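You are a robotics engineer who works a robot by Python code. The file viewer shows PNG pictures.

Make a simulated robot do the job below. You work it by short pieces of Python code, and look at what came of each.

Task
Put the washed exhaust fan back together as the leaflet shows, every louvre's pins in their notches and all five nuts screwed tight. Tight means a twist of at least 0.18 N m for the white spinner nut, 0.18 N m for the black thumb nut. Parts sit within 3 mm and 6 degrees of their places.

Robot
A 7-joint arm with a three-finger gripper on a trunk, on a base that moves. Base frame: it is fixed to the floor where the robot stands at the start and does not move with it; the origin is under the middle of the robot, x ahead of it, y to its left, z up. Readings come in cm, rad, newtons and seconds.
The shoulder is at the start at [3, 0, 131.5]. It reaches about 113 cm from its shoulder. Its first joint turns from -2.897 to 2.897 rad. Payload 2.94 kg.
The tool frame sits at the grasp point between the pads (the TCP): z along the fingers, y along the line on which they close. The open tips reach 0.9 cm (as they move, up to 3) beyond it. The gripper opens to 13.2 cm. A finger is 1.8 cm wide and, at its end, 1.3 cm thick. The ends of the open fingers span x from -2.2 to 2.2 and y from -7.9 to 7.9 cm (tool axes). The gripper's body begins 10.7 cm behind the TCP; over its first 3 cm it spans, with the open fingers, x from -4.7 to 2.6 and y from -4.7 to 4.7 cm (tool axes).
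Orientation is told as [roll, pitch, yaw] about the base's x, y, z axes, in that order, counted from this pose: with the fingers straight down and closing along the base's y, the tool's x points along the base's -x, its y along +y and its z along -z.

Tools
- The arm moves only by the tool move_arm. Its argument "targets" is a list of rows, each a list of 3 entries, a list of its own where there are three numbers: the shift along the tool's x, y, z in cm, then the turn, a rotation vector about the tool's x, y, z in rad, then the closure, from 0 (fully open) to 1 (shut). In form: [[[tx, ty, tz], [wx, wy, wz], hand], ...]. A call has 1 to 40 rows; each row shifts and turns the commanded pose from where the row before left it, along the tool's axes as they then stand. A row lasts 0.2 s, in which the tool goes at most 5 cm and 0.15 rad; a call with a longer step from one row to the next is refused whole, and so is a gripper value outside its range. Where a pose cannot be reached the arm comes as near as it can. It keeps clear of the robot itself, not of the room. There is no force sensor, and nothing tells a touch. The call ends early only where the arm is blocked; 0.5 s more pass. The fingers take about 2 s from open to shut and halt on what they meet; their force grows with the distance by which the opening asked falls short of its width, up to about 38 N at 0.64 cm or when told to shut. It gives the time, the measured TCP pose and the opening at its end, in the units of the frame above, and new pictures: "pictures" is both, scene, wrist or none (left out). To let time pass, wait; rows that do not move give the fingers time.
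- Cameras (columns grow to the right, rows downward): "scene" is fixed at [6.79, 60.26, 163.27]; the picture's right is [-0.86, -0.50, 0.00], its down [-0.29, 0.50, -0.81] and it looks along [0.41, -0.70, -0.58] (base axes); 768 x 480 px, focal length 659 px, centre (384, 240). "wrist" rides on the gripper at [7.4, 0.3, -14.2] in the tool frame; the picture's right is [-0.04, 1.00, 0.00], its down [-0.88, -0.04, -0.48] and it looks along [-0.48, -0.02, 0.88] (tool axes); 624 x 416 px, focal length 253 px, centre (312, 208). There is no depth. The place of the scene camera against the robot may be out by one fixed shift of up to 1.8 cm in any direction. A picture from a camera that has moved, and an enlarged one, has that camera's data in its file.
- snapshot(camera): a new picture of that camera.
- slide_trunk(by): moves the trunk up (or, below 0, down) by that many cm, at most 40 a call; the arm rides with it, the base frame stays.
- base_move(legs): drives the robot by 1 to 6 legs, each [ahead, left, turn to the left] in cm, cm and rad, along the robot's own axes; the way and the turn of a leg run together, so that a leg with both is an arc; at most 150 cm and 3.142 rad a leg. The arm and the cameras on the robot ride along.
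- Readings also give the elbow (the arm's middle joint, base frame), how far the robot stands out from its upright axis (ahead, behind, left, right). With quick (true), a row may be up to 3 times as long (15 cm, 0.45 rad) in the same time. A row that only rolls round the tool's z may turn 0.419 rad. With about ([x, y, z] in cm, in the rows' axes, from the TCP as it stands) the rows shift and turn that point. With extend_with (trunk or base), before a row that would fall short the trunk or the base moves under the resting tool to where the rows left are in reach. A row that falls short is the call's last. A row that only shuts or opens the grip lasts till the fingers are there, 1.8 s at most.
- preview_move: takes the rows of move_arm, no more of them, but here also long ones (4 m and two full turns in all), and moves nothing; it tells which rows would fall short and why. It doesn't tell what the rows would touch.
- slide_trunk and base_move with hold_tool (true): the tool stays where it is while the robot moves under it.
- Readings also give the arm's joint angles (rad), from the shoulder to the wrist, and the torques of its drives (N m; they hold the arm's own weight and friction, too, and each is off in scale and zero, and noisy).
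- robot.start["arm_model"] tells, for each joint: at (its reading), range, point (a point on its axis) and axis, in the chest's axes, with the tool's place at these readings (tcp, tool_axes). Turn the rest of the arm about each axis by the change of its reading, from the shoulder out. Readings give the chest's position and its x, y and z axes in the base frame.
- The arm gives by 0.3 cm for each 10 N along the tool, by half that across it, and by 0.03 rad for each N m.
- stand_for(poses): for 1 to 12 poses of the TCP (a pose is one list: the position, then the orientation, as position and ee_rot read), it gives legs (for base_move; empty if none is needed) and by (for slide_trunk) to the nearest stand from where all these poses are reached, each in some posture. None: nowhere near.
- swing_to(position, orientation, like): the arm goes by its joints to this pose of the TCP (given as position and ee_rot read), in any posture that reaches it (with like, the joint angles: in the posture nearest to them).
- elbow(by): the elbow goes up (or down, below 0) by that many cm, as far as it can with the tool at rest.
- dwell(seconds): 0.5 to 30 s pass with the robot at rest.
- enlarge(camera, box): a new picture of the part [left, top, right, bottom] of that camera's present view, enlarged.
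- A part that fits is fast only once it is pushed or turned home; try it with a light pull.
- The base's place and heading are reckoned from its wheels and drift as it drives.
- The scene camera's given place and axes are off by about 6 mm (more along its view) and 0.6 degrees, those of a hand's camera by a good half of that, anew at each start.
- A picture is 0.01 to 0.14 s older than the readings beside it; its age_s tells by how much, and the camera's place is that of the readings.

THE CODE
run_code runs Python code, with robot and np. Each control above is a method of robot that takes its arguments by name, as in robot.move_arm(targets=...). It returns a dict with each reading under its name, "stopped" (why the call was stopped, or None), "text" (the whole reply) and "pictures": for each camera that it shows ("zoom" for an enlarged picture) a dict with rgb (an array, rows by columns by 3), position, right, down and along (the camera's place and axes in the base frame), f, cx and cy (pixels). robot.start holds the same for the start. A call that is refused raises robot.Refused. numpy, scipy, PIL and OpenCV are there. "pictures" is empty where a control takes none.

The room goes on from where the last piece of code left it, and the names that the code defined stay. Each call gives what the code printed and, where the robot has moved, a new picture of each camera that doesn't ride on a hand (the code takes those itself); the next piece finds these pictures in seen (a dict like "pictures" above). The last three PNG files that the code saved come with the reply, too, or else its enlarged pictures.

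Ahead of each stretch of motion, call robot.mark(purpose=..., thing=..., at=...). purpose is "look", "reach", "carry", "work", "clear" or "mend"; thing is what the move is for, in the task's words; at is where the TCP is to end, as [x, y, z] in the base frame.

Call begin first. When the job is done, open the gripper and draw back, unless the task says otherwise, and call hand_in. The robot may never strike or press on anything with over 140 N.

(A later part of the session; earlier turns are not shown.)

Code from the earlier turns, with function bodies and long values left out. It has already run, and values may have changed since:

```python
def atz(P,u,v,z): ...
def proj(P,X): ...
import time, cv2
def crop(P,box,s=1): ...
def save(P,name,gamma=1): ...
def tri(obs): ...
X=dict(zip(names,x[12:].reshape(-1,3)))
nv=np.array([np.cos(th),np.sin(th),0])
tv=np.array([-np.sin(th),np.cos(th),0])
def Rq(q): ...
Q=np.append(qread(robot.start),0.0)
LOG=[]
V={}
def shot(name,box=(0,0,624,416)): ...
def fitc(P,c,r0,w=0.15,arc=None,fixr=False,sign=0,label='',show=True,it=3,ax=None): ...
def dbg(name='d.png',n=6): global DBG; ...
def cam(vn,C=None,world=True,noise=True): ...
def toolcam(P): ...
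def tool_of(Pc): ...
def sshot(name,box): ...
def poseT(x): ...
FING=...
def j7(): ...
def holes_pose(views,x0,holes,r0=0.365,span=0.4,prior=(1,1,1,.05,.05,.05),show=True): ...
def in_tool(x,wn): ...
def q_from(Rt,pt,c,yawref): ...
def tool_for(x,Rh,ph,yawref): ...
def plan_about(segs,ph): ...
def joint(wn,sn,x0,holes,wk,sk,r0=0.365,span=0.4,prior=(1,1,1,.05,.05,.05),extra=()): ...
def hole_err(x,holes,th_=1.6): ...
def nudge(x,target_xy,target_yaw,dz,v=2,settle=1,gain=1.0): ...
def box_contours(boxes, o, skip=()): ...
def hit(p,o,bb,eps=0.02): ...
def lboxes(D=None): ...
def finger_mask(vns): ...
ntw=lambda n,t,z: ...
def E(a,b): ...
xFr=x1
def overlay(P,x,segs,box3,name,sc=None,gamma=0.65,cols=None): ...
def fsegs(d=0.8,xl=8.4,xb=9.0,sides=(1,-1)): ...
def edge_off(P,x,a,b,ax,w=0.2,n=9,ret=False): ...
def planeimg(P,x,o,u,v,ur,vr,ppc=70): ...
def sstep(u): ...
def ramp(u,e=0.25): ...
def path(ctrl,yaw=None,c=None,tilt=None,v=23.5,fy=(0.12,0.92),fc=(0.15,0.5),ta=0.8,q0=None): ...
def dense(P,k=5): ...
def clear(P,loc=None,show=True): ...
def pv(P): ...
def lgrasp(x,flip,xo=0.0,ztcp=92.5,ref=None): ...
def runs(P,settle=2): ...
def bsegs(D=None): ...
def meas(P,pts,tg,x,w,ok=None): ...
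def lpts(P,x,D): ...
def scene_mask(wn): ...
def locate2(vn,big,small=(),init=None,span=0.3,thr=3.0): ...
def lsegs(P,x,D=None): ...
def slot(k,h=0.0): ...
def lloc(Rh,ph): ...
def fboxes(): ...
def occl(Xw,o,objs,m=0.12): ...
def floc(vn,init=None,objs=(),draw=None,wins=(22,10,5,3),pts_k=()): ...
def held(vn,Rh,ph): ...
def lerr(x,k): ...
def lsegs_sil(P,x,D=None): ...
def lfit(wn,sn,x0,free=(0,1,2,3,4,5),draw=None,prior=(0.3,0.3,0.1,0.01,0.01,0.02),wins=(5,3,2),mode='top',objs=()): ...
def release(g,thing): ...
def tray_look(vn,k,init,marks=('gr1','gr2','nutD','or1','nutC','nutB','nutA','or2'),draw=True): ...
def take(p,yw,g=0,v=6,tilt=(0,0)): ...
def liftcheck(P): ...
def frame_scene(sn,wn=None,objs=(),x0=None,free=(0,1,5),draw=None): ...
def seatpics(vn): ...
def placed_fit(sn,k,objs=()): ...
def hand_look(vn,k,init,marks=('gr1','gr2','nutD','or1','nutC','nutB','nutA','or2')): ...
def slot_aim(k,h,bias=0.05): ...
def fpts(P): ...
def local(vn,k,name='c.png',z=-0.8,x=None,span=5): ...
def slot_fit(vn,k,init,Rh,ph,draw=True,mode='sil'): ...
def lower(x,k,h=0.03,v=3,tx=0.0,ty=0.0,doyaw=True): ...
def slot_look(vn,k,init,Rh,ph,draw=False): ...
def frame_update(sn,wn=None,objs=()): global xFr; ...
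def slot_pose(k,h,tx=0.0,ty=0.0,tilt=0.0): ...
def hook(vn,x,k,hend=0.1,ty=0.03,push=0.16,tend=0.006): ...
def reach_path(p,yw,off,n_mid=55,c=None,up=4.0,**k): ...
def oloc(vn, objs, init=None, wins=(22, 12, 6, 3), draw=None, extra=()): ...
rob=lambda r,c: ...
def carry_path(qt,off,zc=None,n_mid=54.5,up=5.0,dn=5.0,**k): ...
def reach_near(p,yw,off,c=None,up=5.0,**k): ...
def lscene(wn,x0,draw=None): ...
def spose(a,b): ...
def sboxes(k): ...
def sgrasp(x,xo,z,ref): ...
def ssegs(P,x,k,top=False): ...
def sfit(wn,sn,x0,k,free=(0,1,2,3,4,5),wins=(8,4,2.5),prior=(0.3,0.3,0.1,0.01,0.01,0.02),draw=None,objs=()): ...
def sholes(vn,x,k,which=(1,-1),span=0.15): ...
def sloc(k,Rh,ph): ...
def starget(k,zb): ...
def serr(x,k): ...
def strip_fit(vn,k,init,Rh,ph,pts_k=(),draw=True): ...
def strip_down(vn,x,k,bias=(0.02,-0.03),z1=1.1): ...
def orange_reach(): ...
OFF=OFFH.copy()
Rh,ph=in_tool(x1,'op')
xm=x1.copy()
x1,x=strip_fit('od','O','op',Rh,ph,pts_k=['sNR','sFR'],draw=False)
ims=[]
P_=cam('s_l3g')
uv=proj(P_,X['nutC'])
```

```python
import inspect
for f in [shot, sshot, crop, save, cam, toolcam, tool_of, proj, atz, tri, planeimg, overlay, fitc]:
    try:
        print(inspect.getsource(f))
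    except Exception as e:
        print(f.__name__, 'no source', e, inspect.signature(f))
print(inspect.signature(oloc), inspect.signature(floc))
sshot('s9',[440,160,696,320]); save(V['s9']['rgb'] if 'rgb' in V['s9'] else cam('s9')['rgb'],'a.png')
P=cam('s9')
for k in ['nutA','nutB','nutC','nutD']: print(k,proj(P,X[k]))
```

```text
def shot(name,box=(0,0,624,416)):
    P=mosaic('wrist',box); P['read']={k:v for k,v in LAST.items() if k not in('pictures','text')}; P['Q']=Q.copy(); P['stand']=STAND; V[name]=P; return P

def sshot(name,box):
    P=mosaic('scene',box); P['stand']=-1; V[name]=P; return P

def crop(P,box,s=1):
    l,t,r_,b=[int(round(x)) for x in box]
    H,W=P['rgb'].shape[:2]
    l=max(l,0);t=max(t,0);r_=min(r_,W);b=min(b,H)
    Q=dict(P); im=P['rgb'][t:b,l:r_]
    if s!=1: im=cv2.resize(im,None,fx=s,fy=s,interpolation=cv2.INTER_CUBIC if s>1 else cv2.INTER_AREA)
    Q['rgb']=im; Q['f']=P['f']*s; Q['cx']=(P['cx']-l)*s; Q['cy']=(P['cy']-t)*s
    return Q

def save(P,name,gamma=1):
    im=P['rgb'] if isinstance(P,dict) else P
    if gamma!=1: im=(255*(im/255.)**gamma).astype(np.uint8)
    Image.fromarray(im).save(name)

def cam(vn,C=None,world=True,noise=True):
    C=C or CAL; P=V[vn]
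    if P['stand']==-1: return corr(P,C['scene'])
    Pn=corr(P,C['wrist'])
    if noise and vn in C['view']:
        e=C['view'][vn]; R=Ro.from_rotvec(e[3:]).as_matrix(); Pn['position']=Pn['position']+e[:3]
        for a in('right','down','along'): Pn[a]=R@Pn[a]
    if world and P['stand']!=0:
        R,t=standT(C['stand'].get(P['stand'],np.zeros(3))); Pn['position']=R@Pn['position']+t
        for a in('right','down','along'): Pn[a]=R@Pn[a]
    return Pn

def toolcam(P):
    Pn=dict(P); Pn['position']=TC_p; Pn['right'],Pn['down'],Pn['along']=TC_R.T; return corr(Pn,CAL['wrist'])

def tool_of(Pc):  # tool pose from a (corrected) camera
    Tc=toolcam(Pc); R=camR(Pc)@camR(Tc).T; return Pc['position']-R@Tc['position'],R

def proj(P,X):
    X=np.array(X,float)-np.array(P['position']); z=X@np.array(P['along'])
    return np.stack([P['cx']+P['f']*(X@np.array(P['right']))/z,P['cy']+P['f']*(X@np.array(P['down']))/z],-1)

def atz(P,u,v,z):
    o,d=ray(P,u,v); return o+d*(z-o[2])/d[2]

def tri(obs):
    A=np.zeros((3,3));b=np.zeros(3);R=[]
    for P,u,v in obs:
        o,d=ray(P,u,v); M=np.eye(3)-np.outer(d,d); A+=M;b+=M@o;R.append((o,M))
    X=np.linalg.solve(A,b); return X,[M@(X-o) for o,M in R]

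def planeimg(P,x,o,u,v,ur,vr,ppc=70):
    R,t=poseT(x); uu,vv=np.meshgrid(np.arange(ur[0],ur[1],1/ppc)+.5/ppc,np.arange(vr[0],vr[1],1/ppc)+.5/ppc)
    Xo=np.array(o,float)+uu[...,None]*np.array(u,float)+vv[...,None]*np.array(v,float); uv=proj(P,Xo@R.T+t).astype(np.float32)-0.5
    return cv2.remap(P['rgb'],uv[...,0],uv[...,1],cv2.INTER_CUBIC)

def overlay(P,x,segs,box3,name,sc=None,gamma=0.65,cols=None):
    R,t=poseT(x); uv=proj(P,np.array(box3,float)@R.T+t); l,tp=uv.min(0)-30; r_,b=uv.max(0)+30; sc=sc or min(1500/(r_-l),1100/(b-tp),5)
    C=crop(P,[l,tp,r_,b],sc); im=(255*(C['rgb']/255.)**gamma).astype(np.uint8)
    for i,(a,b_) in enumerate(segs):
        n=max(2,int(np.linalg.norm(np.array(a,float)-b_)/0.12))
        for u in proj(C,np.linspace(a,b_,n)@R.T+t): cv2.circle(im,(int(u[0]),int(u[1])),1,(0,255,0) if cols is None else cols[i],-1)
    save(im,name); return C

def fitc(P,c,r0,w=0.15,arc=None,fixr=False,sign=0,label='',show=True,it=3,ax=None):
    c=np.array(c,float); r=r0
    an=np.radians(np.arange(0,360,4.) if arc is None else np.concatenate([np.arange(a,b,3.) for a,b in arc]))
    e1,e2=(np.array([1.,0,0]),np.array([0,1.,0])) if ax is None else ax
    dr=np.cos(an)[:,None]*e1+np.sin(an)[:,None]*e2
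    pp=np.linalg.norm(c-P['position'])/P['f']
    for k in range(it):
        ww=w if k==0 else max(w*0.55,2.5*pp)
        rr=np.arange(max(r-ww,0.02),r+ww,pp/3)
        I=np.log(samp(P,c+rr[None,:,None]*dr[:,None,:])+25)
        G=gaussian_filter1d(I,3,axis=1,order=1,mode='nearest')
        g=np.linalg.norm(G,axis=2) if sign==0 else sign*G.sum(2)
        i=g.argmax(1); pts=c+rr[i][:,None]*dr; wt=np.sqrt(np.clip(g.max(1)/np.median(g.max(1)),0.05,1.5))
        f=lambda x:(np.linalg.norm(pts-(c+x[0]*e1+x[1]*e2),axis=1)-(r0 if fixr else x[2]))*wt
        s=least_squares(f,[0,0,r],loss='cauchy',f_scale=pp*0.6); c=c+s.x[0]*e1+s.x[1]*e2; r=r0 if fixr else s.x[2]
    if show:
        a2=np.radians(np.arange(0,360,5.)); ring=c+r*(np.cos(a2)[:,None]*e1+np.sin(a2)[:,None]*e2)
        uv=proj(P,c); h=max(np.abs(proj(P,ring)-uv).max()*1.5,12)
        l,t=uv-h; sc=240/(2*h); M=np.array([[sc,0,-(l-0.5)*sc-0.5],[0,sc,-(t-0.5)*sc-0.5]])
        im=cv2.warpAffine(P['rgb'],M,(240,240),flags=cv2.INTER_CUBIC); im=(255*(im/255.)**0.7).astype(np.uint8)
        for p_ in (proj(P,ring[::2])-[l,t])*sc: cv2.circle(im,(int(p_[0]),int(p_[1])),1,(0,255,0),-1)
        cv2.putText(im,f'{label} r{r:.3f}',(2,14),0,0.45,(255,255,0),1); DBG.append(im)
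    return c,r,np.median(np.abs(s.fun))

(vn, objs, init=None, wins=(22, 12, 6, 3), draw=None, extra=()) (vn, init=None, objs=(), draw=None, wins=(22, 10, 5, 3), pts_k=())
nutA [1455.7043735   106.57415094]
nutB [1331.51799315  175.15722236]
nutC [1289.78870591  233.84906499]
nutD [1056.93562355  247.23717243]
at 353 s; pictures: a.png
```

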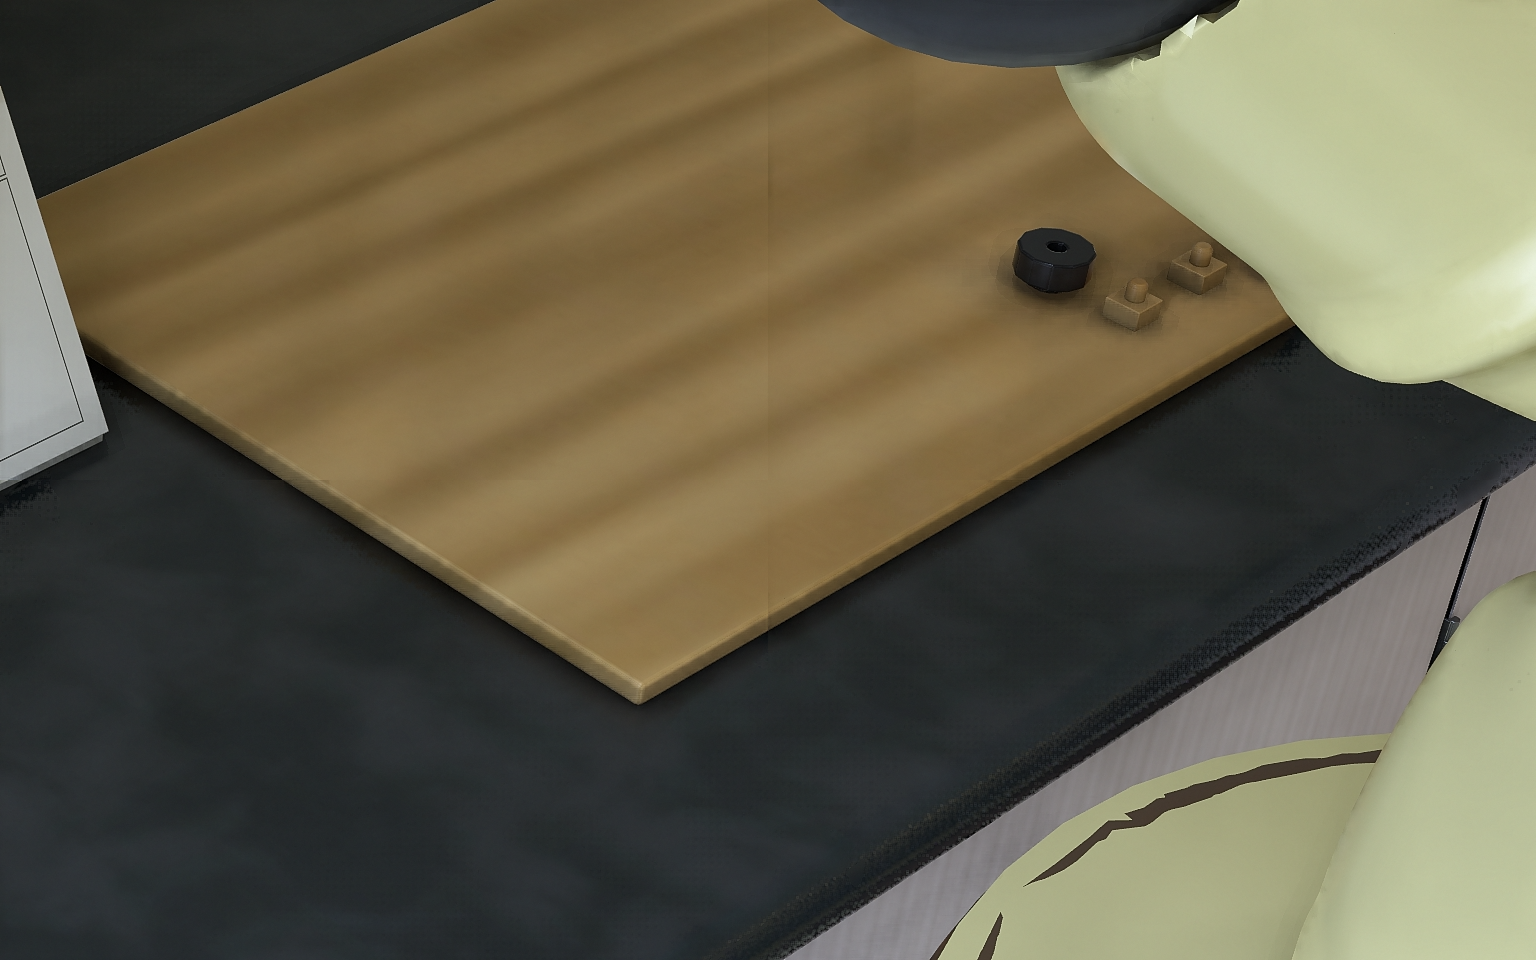

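```python
r=robot.snapshot(camera='scene'); save(r['pictures']['scene'],'a.png')
sshot('sl',[270,90,500,300]); save(V['sl'],'b.png')
# best stored wrist views of nuts
res=[]
for vn in V:
    if V[vn]['stand']==-1: continue
    try: P=cam(vn)
    except Exception as e: continue
    for k in ['nutA','nutB','nutC','nutD']:
        uv=proj(P,X[k]); d=np.linalg.norm(X[k]-P['position']); z=(X[k]-P['position'])@P['along']
        H,W=P['rgb'].shape[:2]
        if z>0 and 60<uv[0]<W-60 and 60<uv[1]<H-60: res.append((round(d,1),vn,k))
print(sorted(res)[:30])
```

```text
[(np.float64(16.8), 'w3', 'nutC'), (np.float64(17.6), 'l3g', 'nutC'), (np.float64(18.3), 'w15', 'nutD'), (np.float64(18.5), 'l3g', 'nutB'), (np.float64(18.5), 'w2', 'nutC'), (np.float64(18.6), 'l4g', 'nutA'), (np.float64(19.0), 'w3', 'nutD'), (np.float64(20.0), 'w2', 'nutB'), (np.float64(20.2), 'l3h', 'nutC'), (np.float64(20.5), 'l4g', 'nutB'), (np.float64(20.5), 'w2', 'nutD'), (np.float64(20.7), 'w15', 'nutC'), (np.float64(20.9), 'l3h', 'nutB'), (np.float64(21.0), 'l4h', 'nutA'), (np.float64(22.6), 'l4h', 'nutB'), (np.float64(22.8), 'l3g', 'nutA'), (np.float64(23.3), 'w15', 'nutB'), (np.float64(23.5), 'l4g', 'nutC'), (np.float64(24.1), 'l5g', 'nutB'), (np.float64(24.9), 'l3h', 'nutA'), (np.float64(25.0), 'w1', 'nutC'), (np.float64(25.3), 'l4h', 'nutC'), (np.float64(25.6), 'l5h', 'nutA'), (np.float64(25.9), 'w1', 'nutD'), (np.float64(26.1), 'l5h', 'nutB'), (np.float64(26.6), 'l5g', 'nutC'), (np.float64(26.8), 'l4g', 'nutD'), (np.float64(26.9), 'w1', 'nutB'), (np.float64(27.6), 'l5g', 'nutD'), (np.float64(28.4), 'l4h', 'nutD')]
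at 353 s; pictures: a.png, b.png
```

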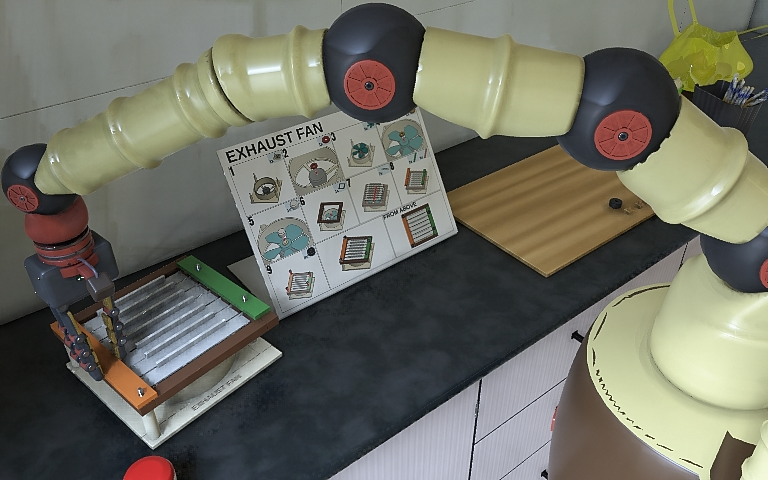

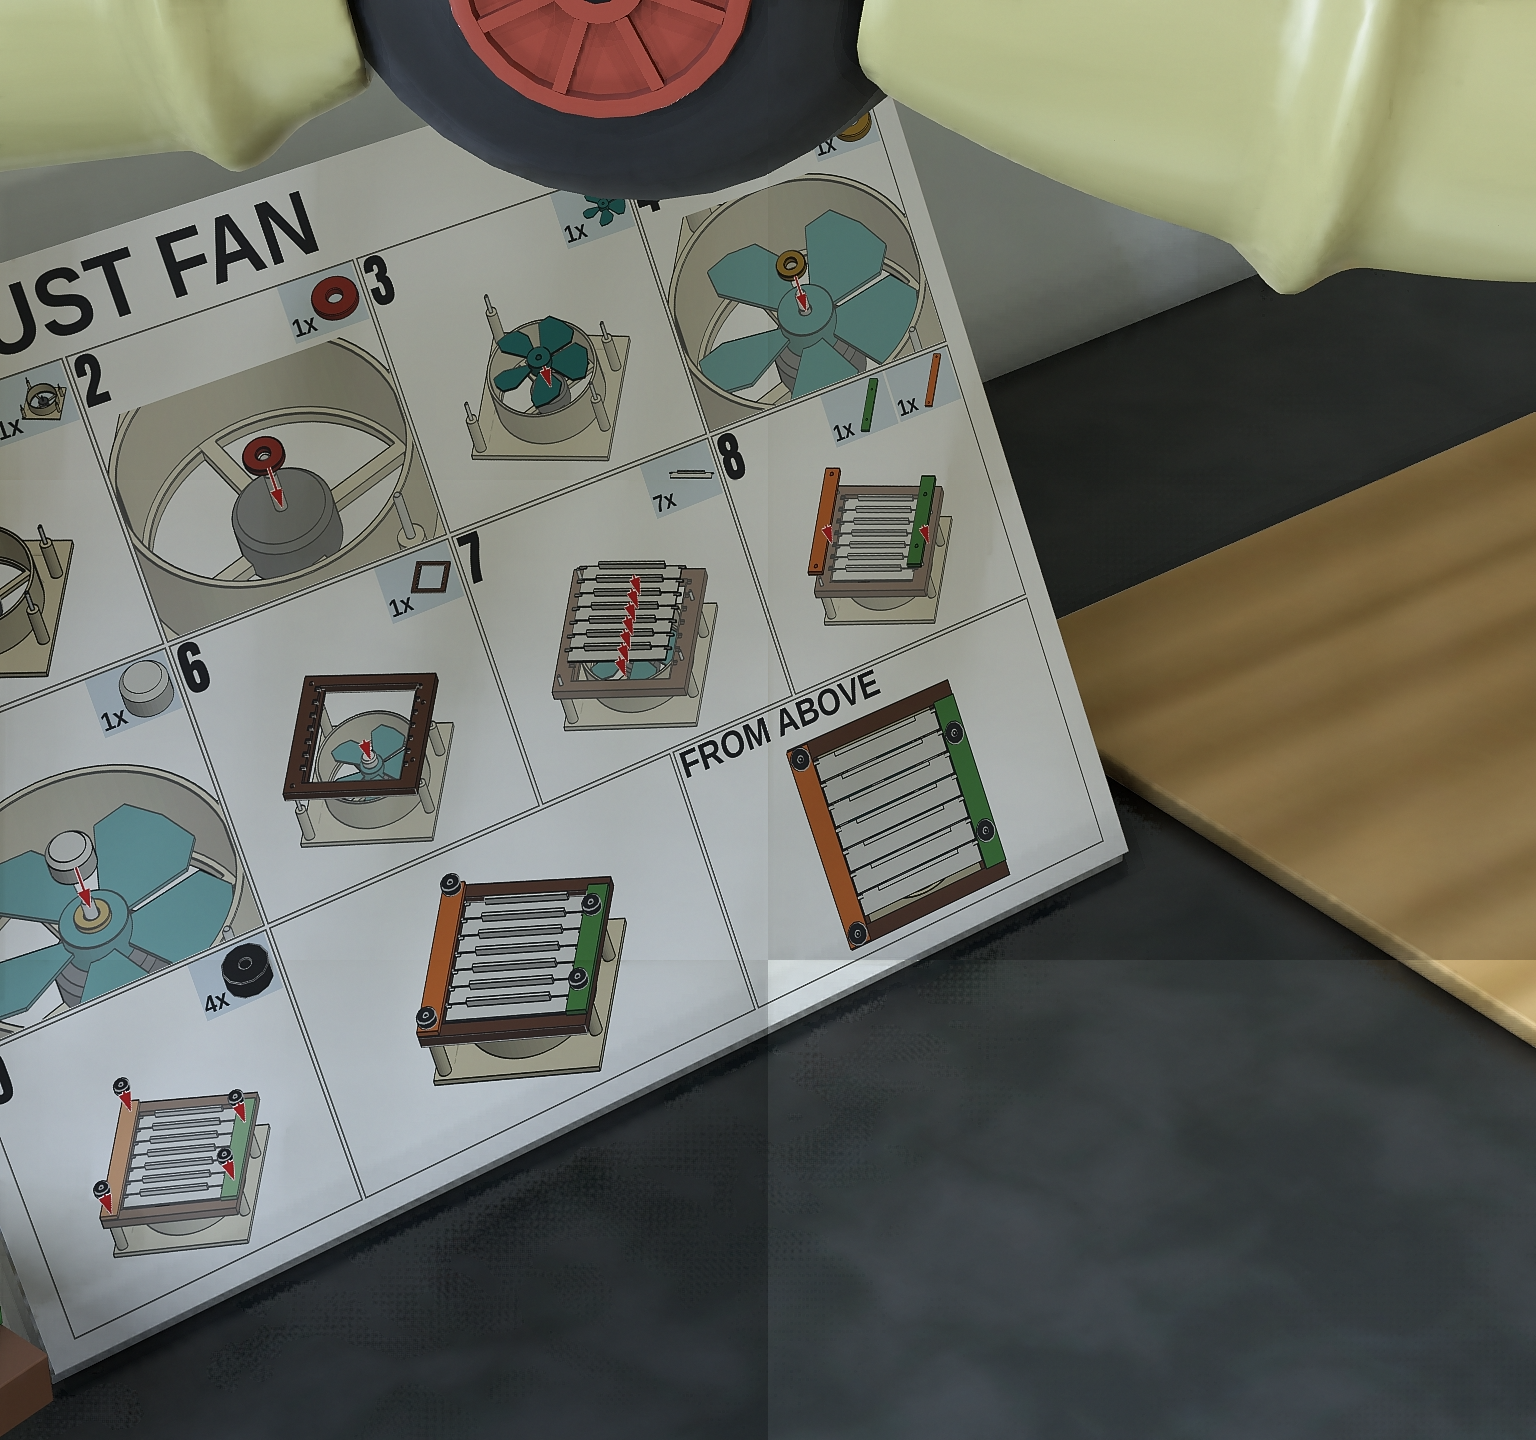

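```python
def topimg(vn,c,z,h=1.8,ppc=100):
    return planeimg(cam(vn),np.array([c[0],c[1],z,0,0,0]),[0,0,0],[0,-1,0],[-1,0,0],(-h,h),(-h,h),ppc)
rows=[]
for k,vs in dict(nutA=['l4g','l4h','l3g','l3h'],nutB=['l3g','w2','l4g','l3h'],nutC=['w3','l3g','w2','l3h'],nutD=['w15','w3','w2','w1']).items():
    rows.append(np.hstack([topimg(v,X[k],87.3) for v in vs]))
save(np.vstack(rows),'a.png',0.5)
ims=[]
for v,k in [('w3','nutC'),('l3g','nutC'),('l4g','nutA'),('l4g','nutD'),('w15','nutD'),('l5g','nutD')]:
    P=cam(v); uv=proj(P,X[k]-[0,0,0.6]); s=P['f']/np.linalg.norm(X[k]-P['position'])*2.4
    C=crop(P,[uv[0]-s,uv[1]-s,uv[0]+s,uv[1]+s]); ims.append(cv2.resize(C['rgb'],(480,480),interpolation=cv2.INTER_CUBIC))
save(np.vstack([np.hstack(ims[:3]),np.hstack(ims[3:])]),'b.png',0.5)
```

```text
at 353 s; pictures: a.png, b.png
```

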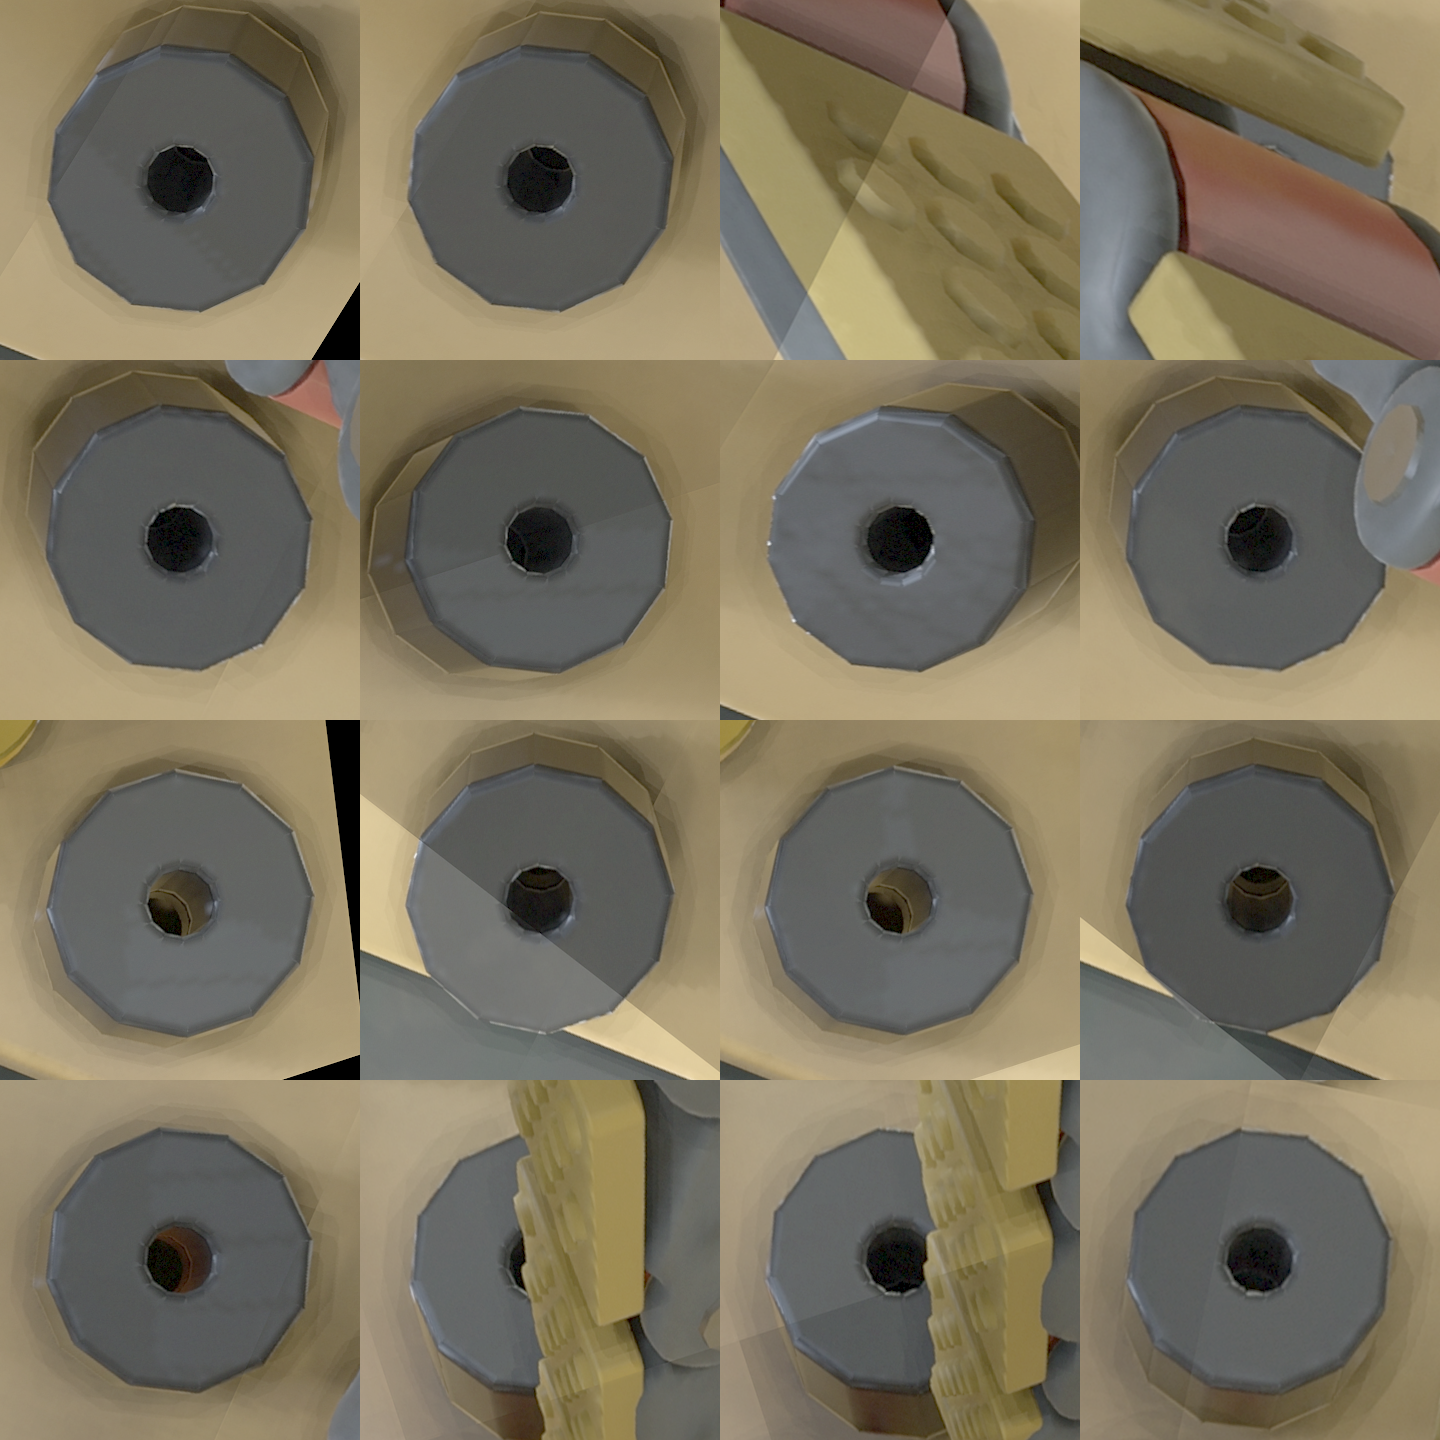

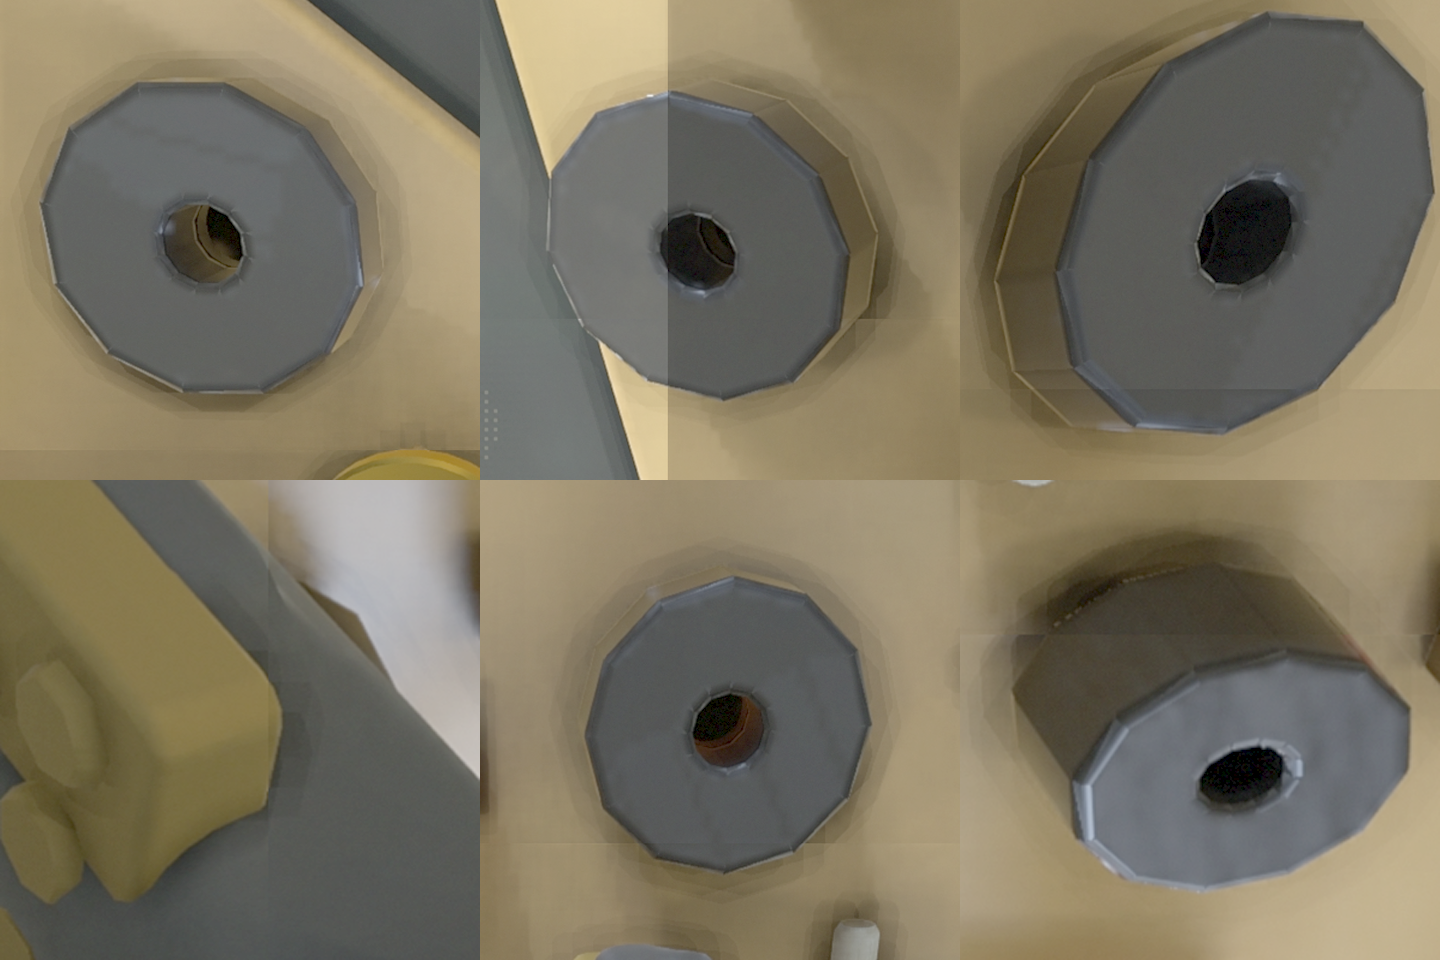

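```python
print(nv,tv); print(FING.shape, np.unique(FING.round(1),axis=0)[:,2].min()); 
F=FING[FING[:,2]<-10]; print(F.min(0),F.max(0))
sshot('sc',[10,170,150,330]); P=cam('sc')
qa=Q.copy(); qa[:6]+=OFF; Rt=Rq(qa); pt=qa[:3]
im=(255*(P['rgb']/255.)**0.7).astype(np.uint8)
for p_ in F: 
    u=proj(P,pt+Rt@p_); cv2.circle(im,(int(u[0]),int(u[1])),2,(0,255,0),-1)
u=proj(P,pt+Rt@[7.4,0.3,-14.2]); cv2.circle(im,(int(u[0]),int(u[1])),5,(255,0,0),-1)
save(im,'a.png')
print([(k,V[k]['rgb'].shape) for k in V if V[k]['stand']==-1][:50])
```

```text
[ 0.93358043 -0.35836795  0.        ] [0.35836795 0.93358043 0.        ]
(32, 3) -14.0
[ -5.   -4.8 -14. ] [ 10.5   4.8 -10.7]
[('ST', (960, 1536, 3)), ('SH', (1440, 1536, 3)), ('S1', (960, 768, 3)), ('S4', (960, 1536, 3)), ('S5', (480, 768, 3)), ('S6', (480, 768, 3)), ('S9', (480, 768, 3)), ('S10', (480, 768, 3)), ('S11', (960, 1536, 3)), ('S12', (960, 1536, 3)), ('S13', (480, 768, 3)), ('S14', (480, 768, 3)), ('S15', (960, 1536, 3)), ('S17', (480, 768, 3)), ('S18', (480, 768, 3)), ('S22', (480, 768, 3)), ('S23', (480, 768, 3)), ('S24', (480, 768, 3)), ('S25', (480, 768, 3)), ('S26', (480, 768, 3)), ('S27', (480, 768, 3)), ('Sh', (960, 1536, 3)), ('S28', (480, 768, 3)), ('S29', (480, 768, 3)), ('Sx', (480, 768, 3)), ('S30', (480, 768, 3)), ('S31', (480, 768, 3)), ('S35', (960, 1536, 3)), ('S36', (1440, 1536, 3)), ('S37', (960, 1536, 3)), ('S38', (960, 1536, 3)), ('S39', (960, 1536, 3)), ('s_fr', (1440, 1536, 3)), ('s_l7h', (960, 1536, 3)), ('s_l7g', (480, 768, 3)), ('s_l7p', (1440, 1536, 3)), ('s_l7d', (1440, 1536, 3)), ('s_l5h', (960, 1536, 3)), ('s_l5g', (960, 1536, 3)), ('s_l5p', (1440, 1536, 3)), ('s_l5d', (1440, 1536, 3)), ('s_l4h', (960, 1536, 3)), ('s2', (1440, 1536, 3)), ('s_l4g', (960, 1536, 3)), ('s_l4p', (1440, 1536, 3)), ('s_l4q',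 (1440, 1536, 3)), ('s_l4d', (1440, 1536, 3)), ('s_l4e', (1440, 1536, 3)), ('s_l3h', (960, 1536, 3)), ('s3', (1440, 1536, 3))]
at 353 s; pictures: a.png
```

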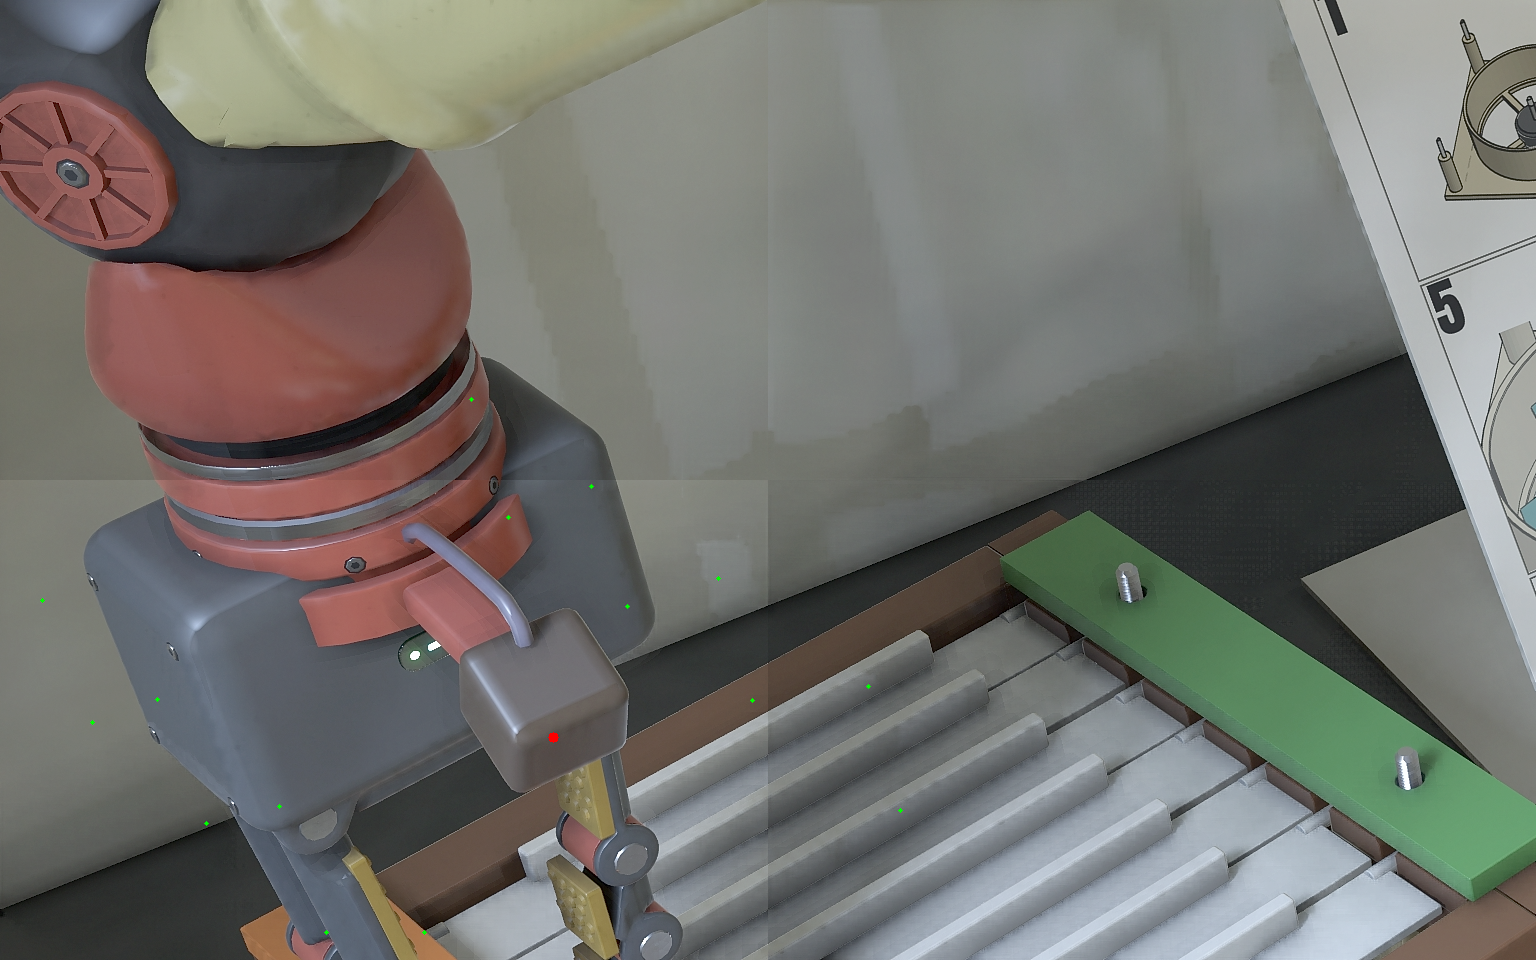

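```python
cr=np.array([-0.04,1,0]);cd=np.array([-0.88,-0.04,-0.48]);ca=np.array([-0.48,-0.02,0.88]); c0=np.array([7.4,0.3,-14.2])
def cambox(w=1.45,h=1.45,d0=0.0,d1=2.7):
    C={(i,j,k):c0+i*w*cr+j*h*cd-(d1 if k else d0)*ca for i in(-1,1) for j in(-1,1) for k in(0,1)}
    return [(C[a],C[b]) for a in C for b in C if a<b and sum(x!=y for x,y in zip(a,b))==1]
P=cam('sc'); im=(255*(P['rgb']/255.)**0.7).astype(np.uint8)
for a,b in cambox():
    u=proj(P,pt+np.array([a,b])@Rt.T).astype(int); cv2.line(im,tuple(u[0].tolist()),tuple(u[1].tolist()),(0,255,0),1)
save(im[450:900,300:800],'a.png')
LC=ntw(77.2,21.4,111.3); res=[]; ims=[]
for vn in V:
    P=cam(vn); uv=proj(P,LC); z=(LC-P['position'])@P['along']; H,W=P['rgb'].shape[:2]
    if z>0 and 10<uv[0]<W-10 and 10<uv[1]<H-10: res.append((round(float(np.linalg.norm(LC-P['position'])),1),vn))
print(sorted(res))
```

```text
[]
at 353 s; pictures: a.png
```

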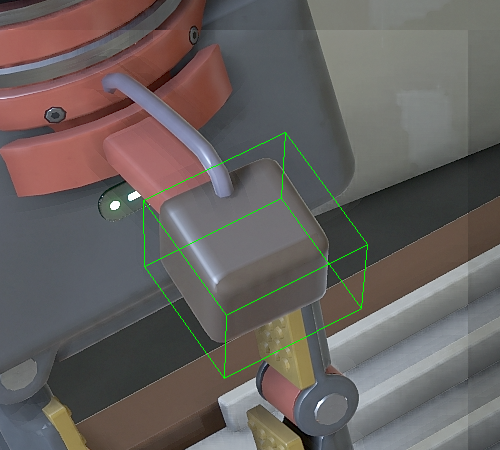

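```python
sshot('sl2',[190,120,318,330]); 
LS=[(ntw(62.4,21.3,84.8),ntw(77.2,21.3,111.3)),(ntw(77.2,21.3,111.3),ntw(77.2,-21.4,111.3)),(ntw(62.4,21.3,84.8),ntw(62.4,-21.4,84.8))]
def drawsegs(vn,segs,gamma=0.7,step=0.5):
    P=cam(vn); im=(255*(P['rgb']/255.)**gamma).astype(np.uint8)
    for a,b in segs:
        pts=np.linspace(a,b,max(2,int(np.linalg.norm(a-b)/step))); ok=(pts-P['position'])@P['along']>1
        for u in proj(P,pts[ok]):
            if abs(u).max()<1e4: cv2.circle(im,(int(u[0]),int(u[1])),2,(0,255,0),-1)
    return im
save(drawsegs('sl2',LS),'a.png')
best=[]
for vn in V:
    if V[vn]['stand']==-1: continue
    P=cam(vn); H,W=P['rgb'].shape[:2]; pts=np.linspace(*LS[0],30); uv=proj(P,pts); z=(pts-P['position'])@P['along']
    ok=(z>0)&(uv[:,0]>0)&(uv[:,0]<W)&(uv[:,1]>0)&(uv[:,1]<H)
    if ok.any(): best.append((int(np.where(ok)[0].max()),int(ok.sum()),vn))
best=sorted(best)[::-1]; print(best[:10])
for i,nm in enumerate(['b.png','c.png']):
    im=drawsegs(best[i*3][2],LS); save(cv2.resize(im,None,fx=0.4,fy=0.4,interpolation=cv2.INTER_AREA),nm)
```

```text
[(23, 24, 'gp'), (21, 22, 'gd'), (20, 21, 'l6m'), (19, 20, 'w22'), (18, 19, 'w28'), (18, 19, 'l4p'), (17, 18, 'w30'), (17, 18, 'w18'), (17, 18, 'w17'), (17, 18, 'l4q')]
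at 353 s; pictures: a.png, b.png, c.png
```

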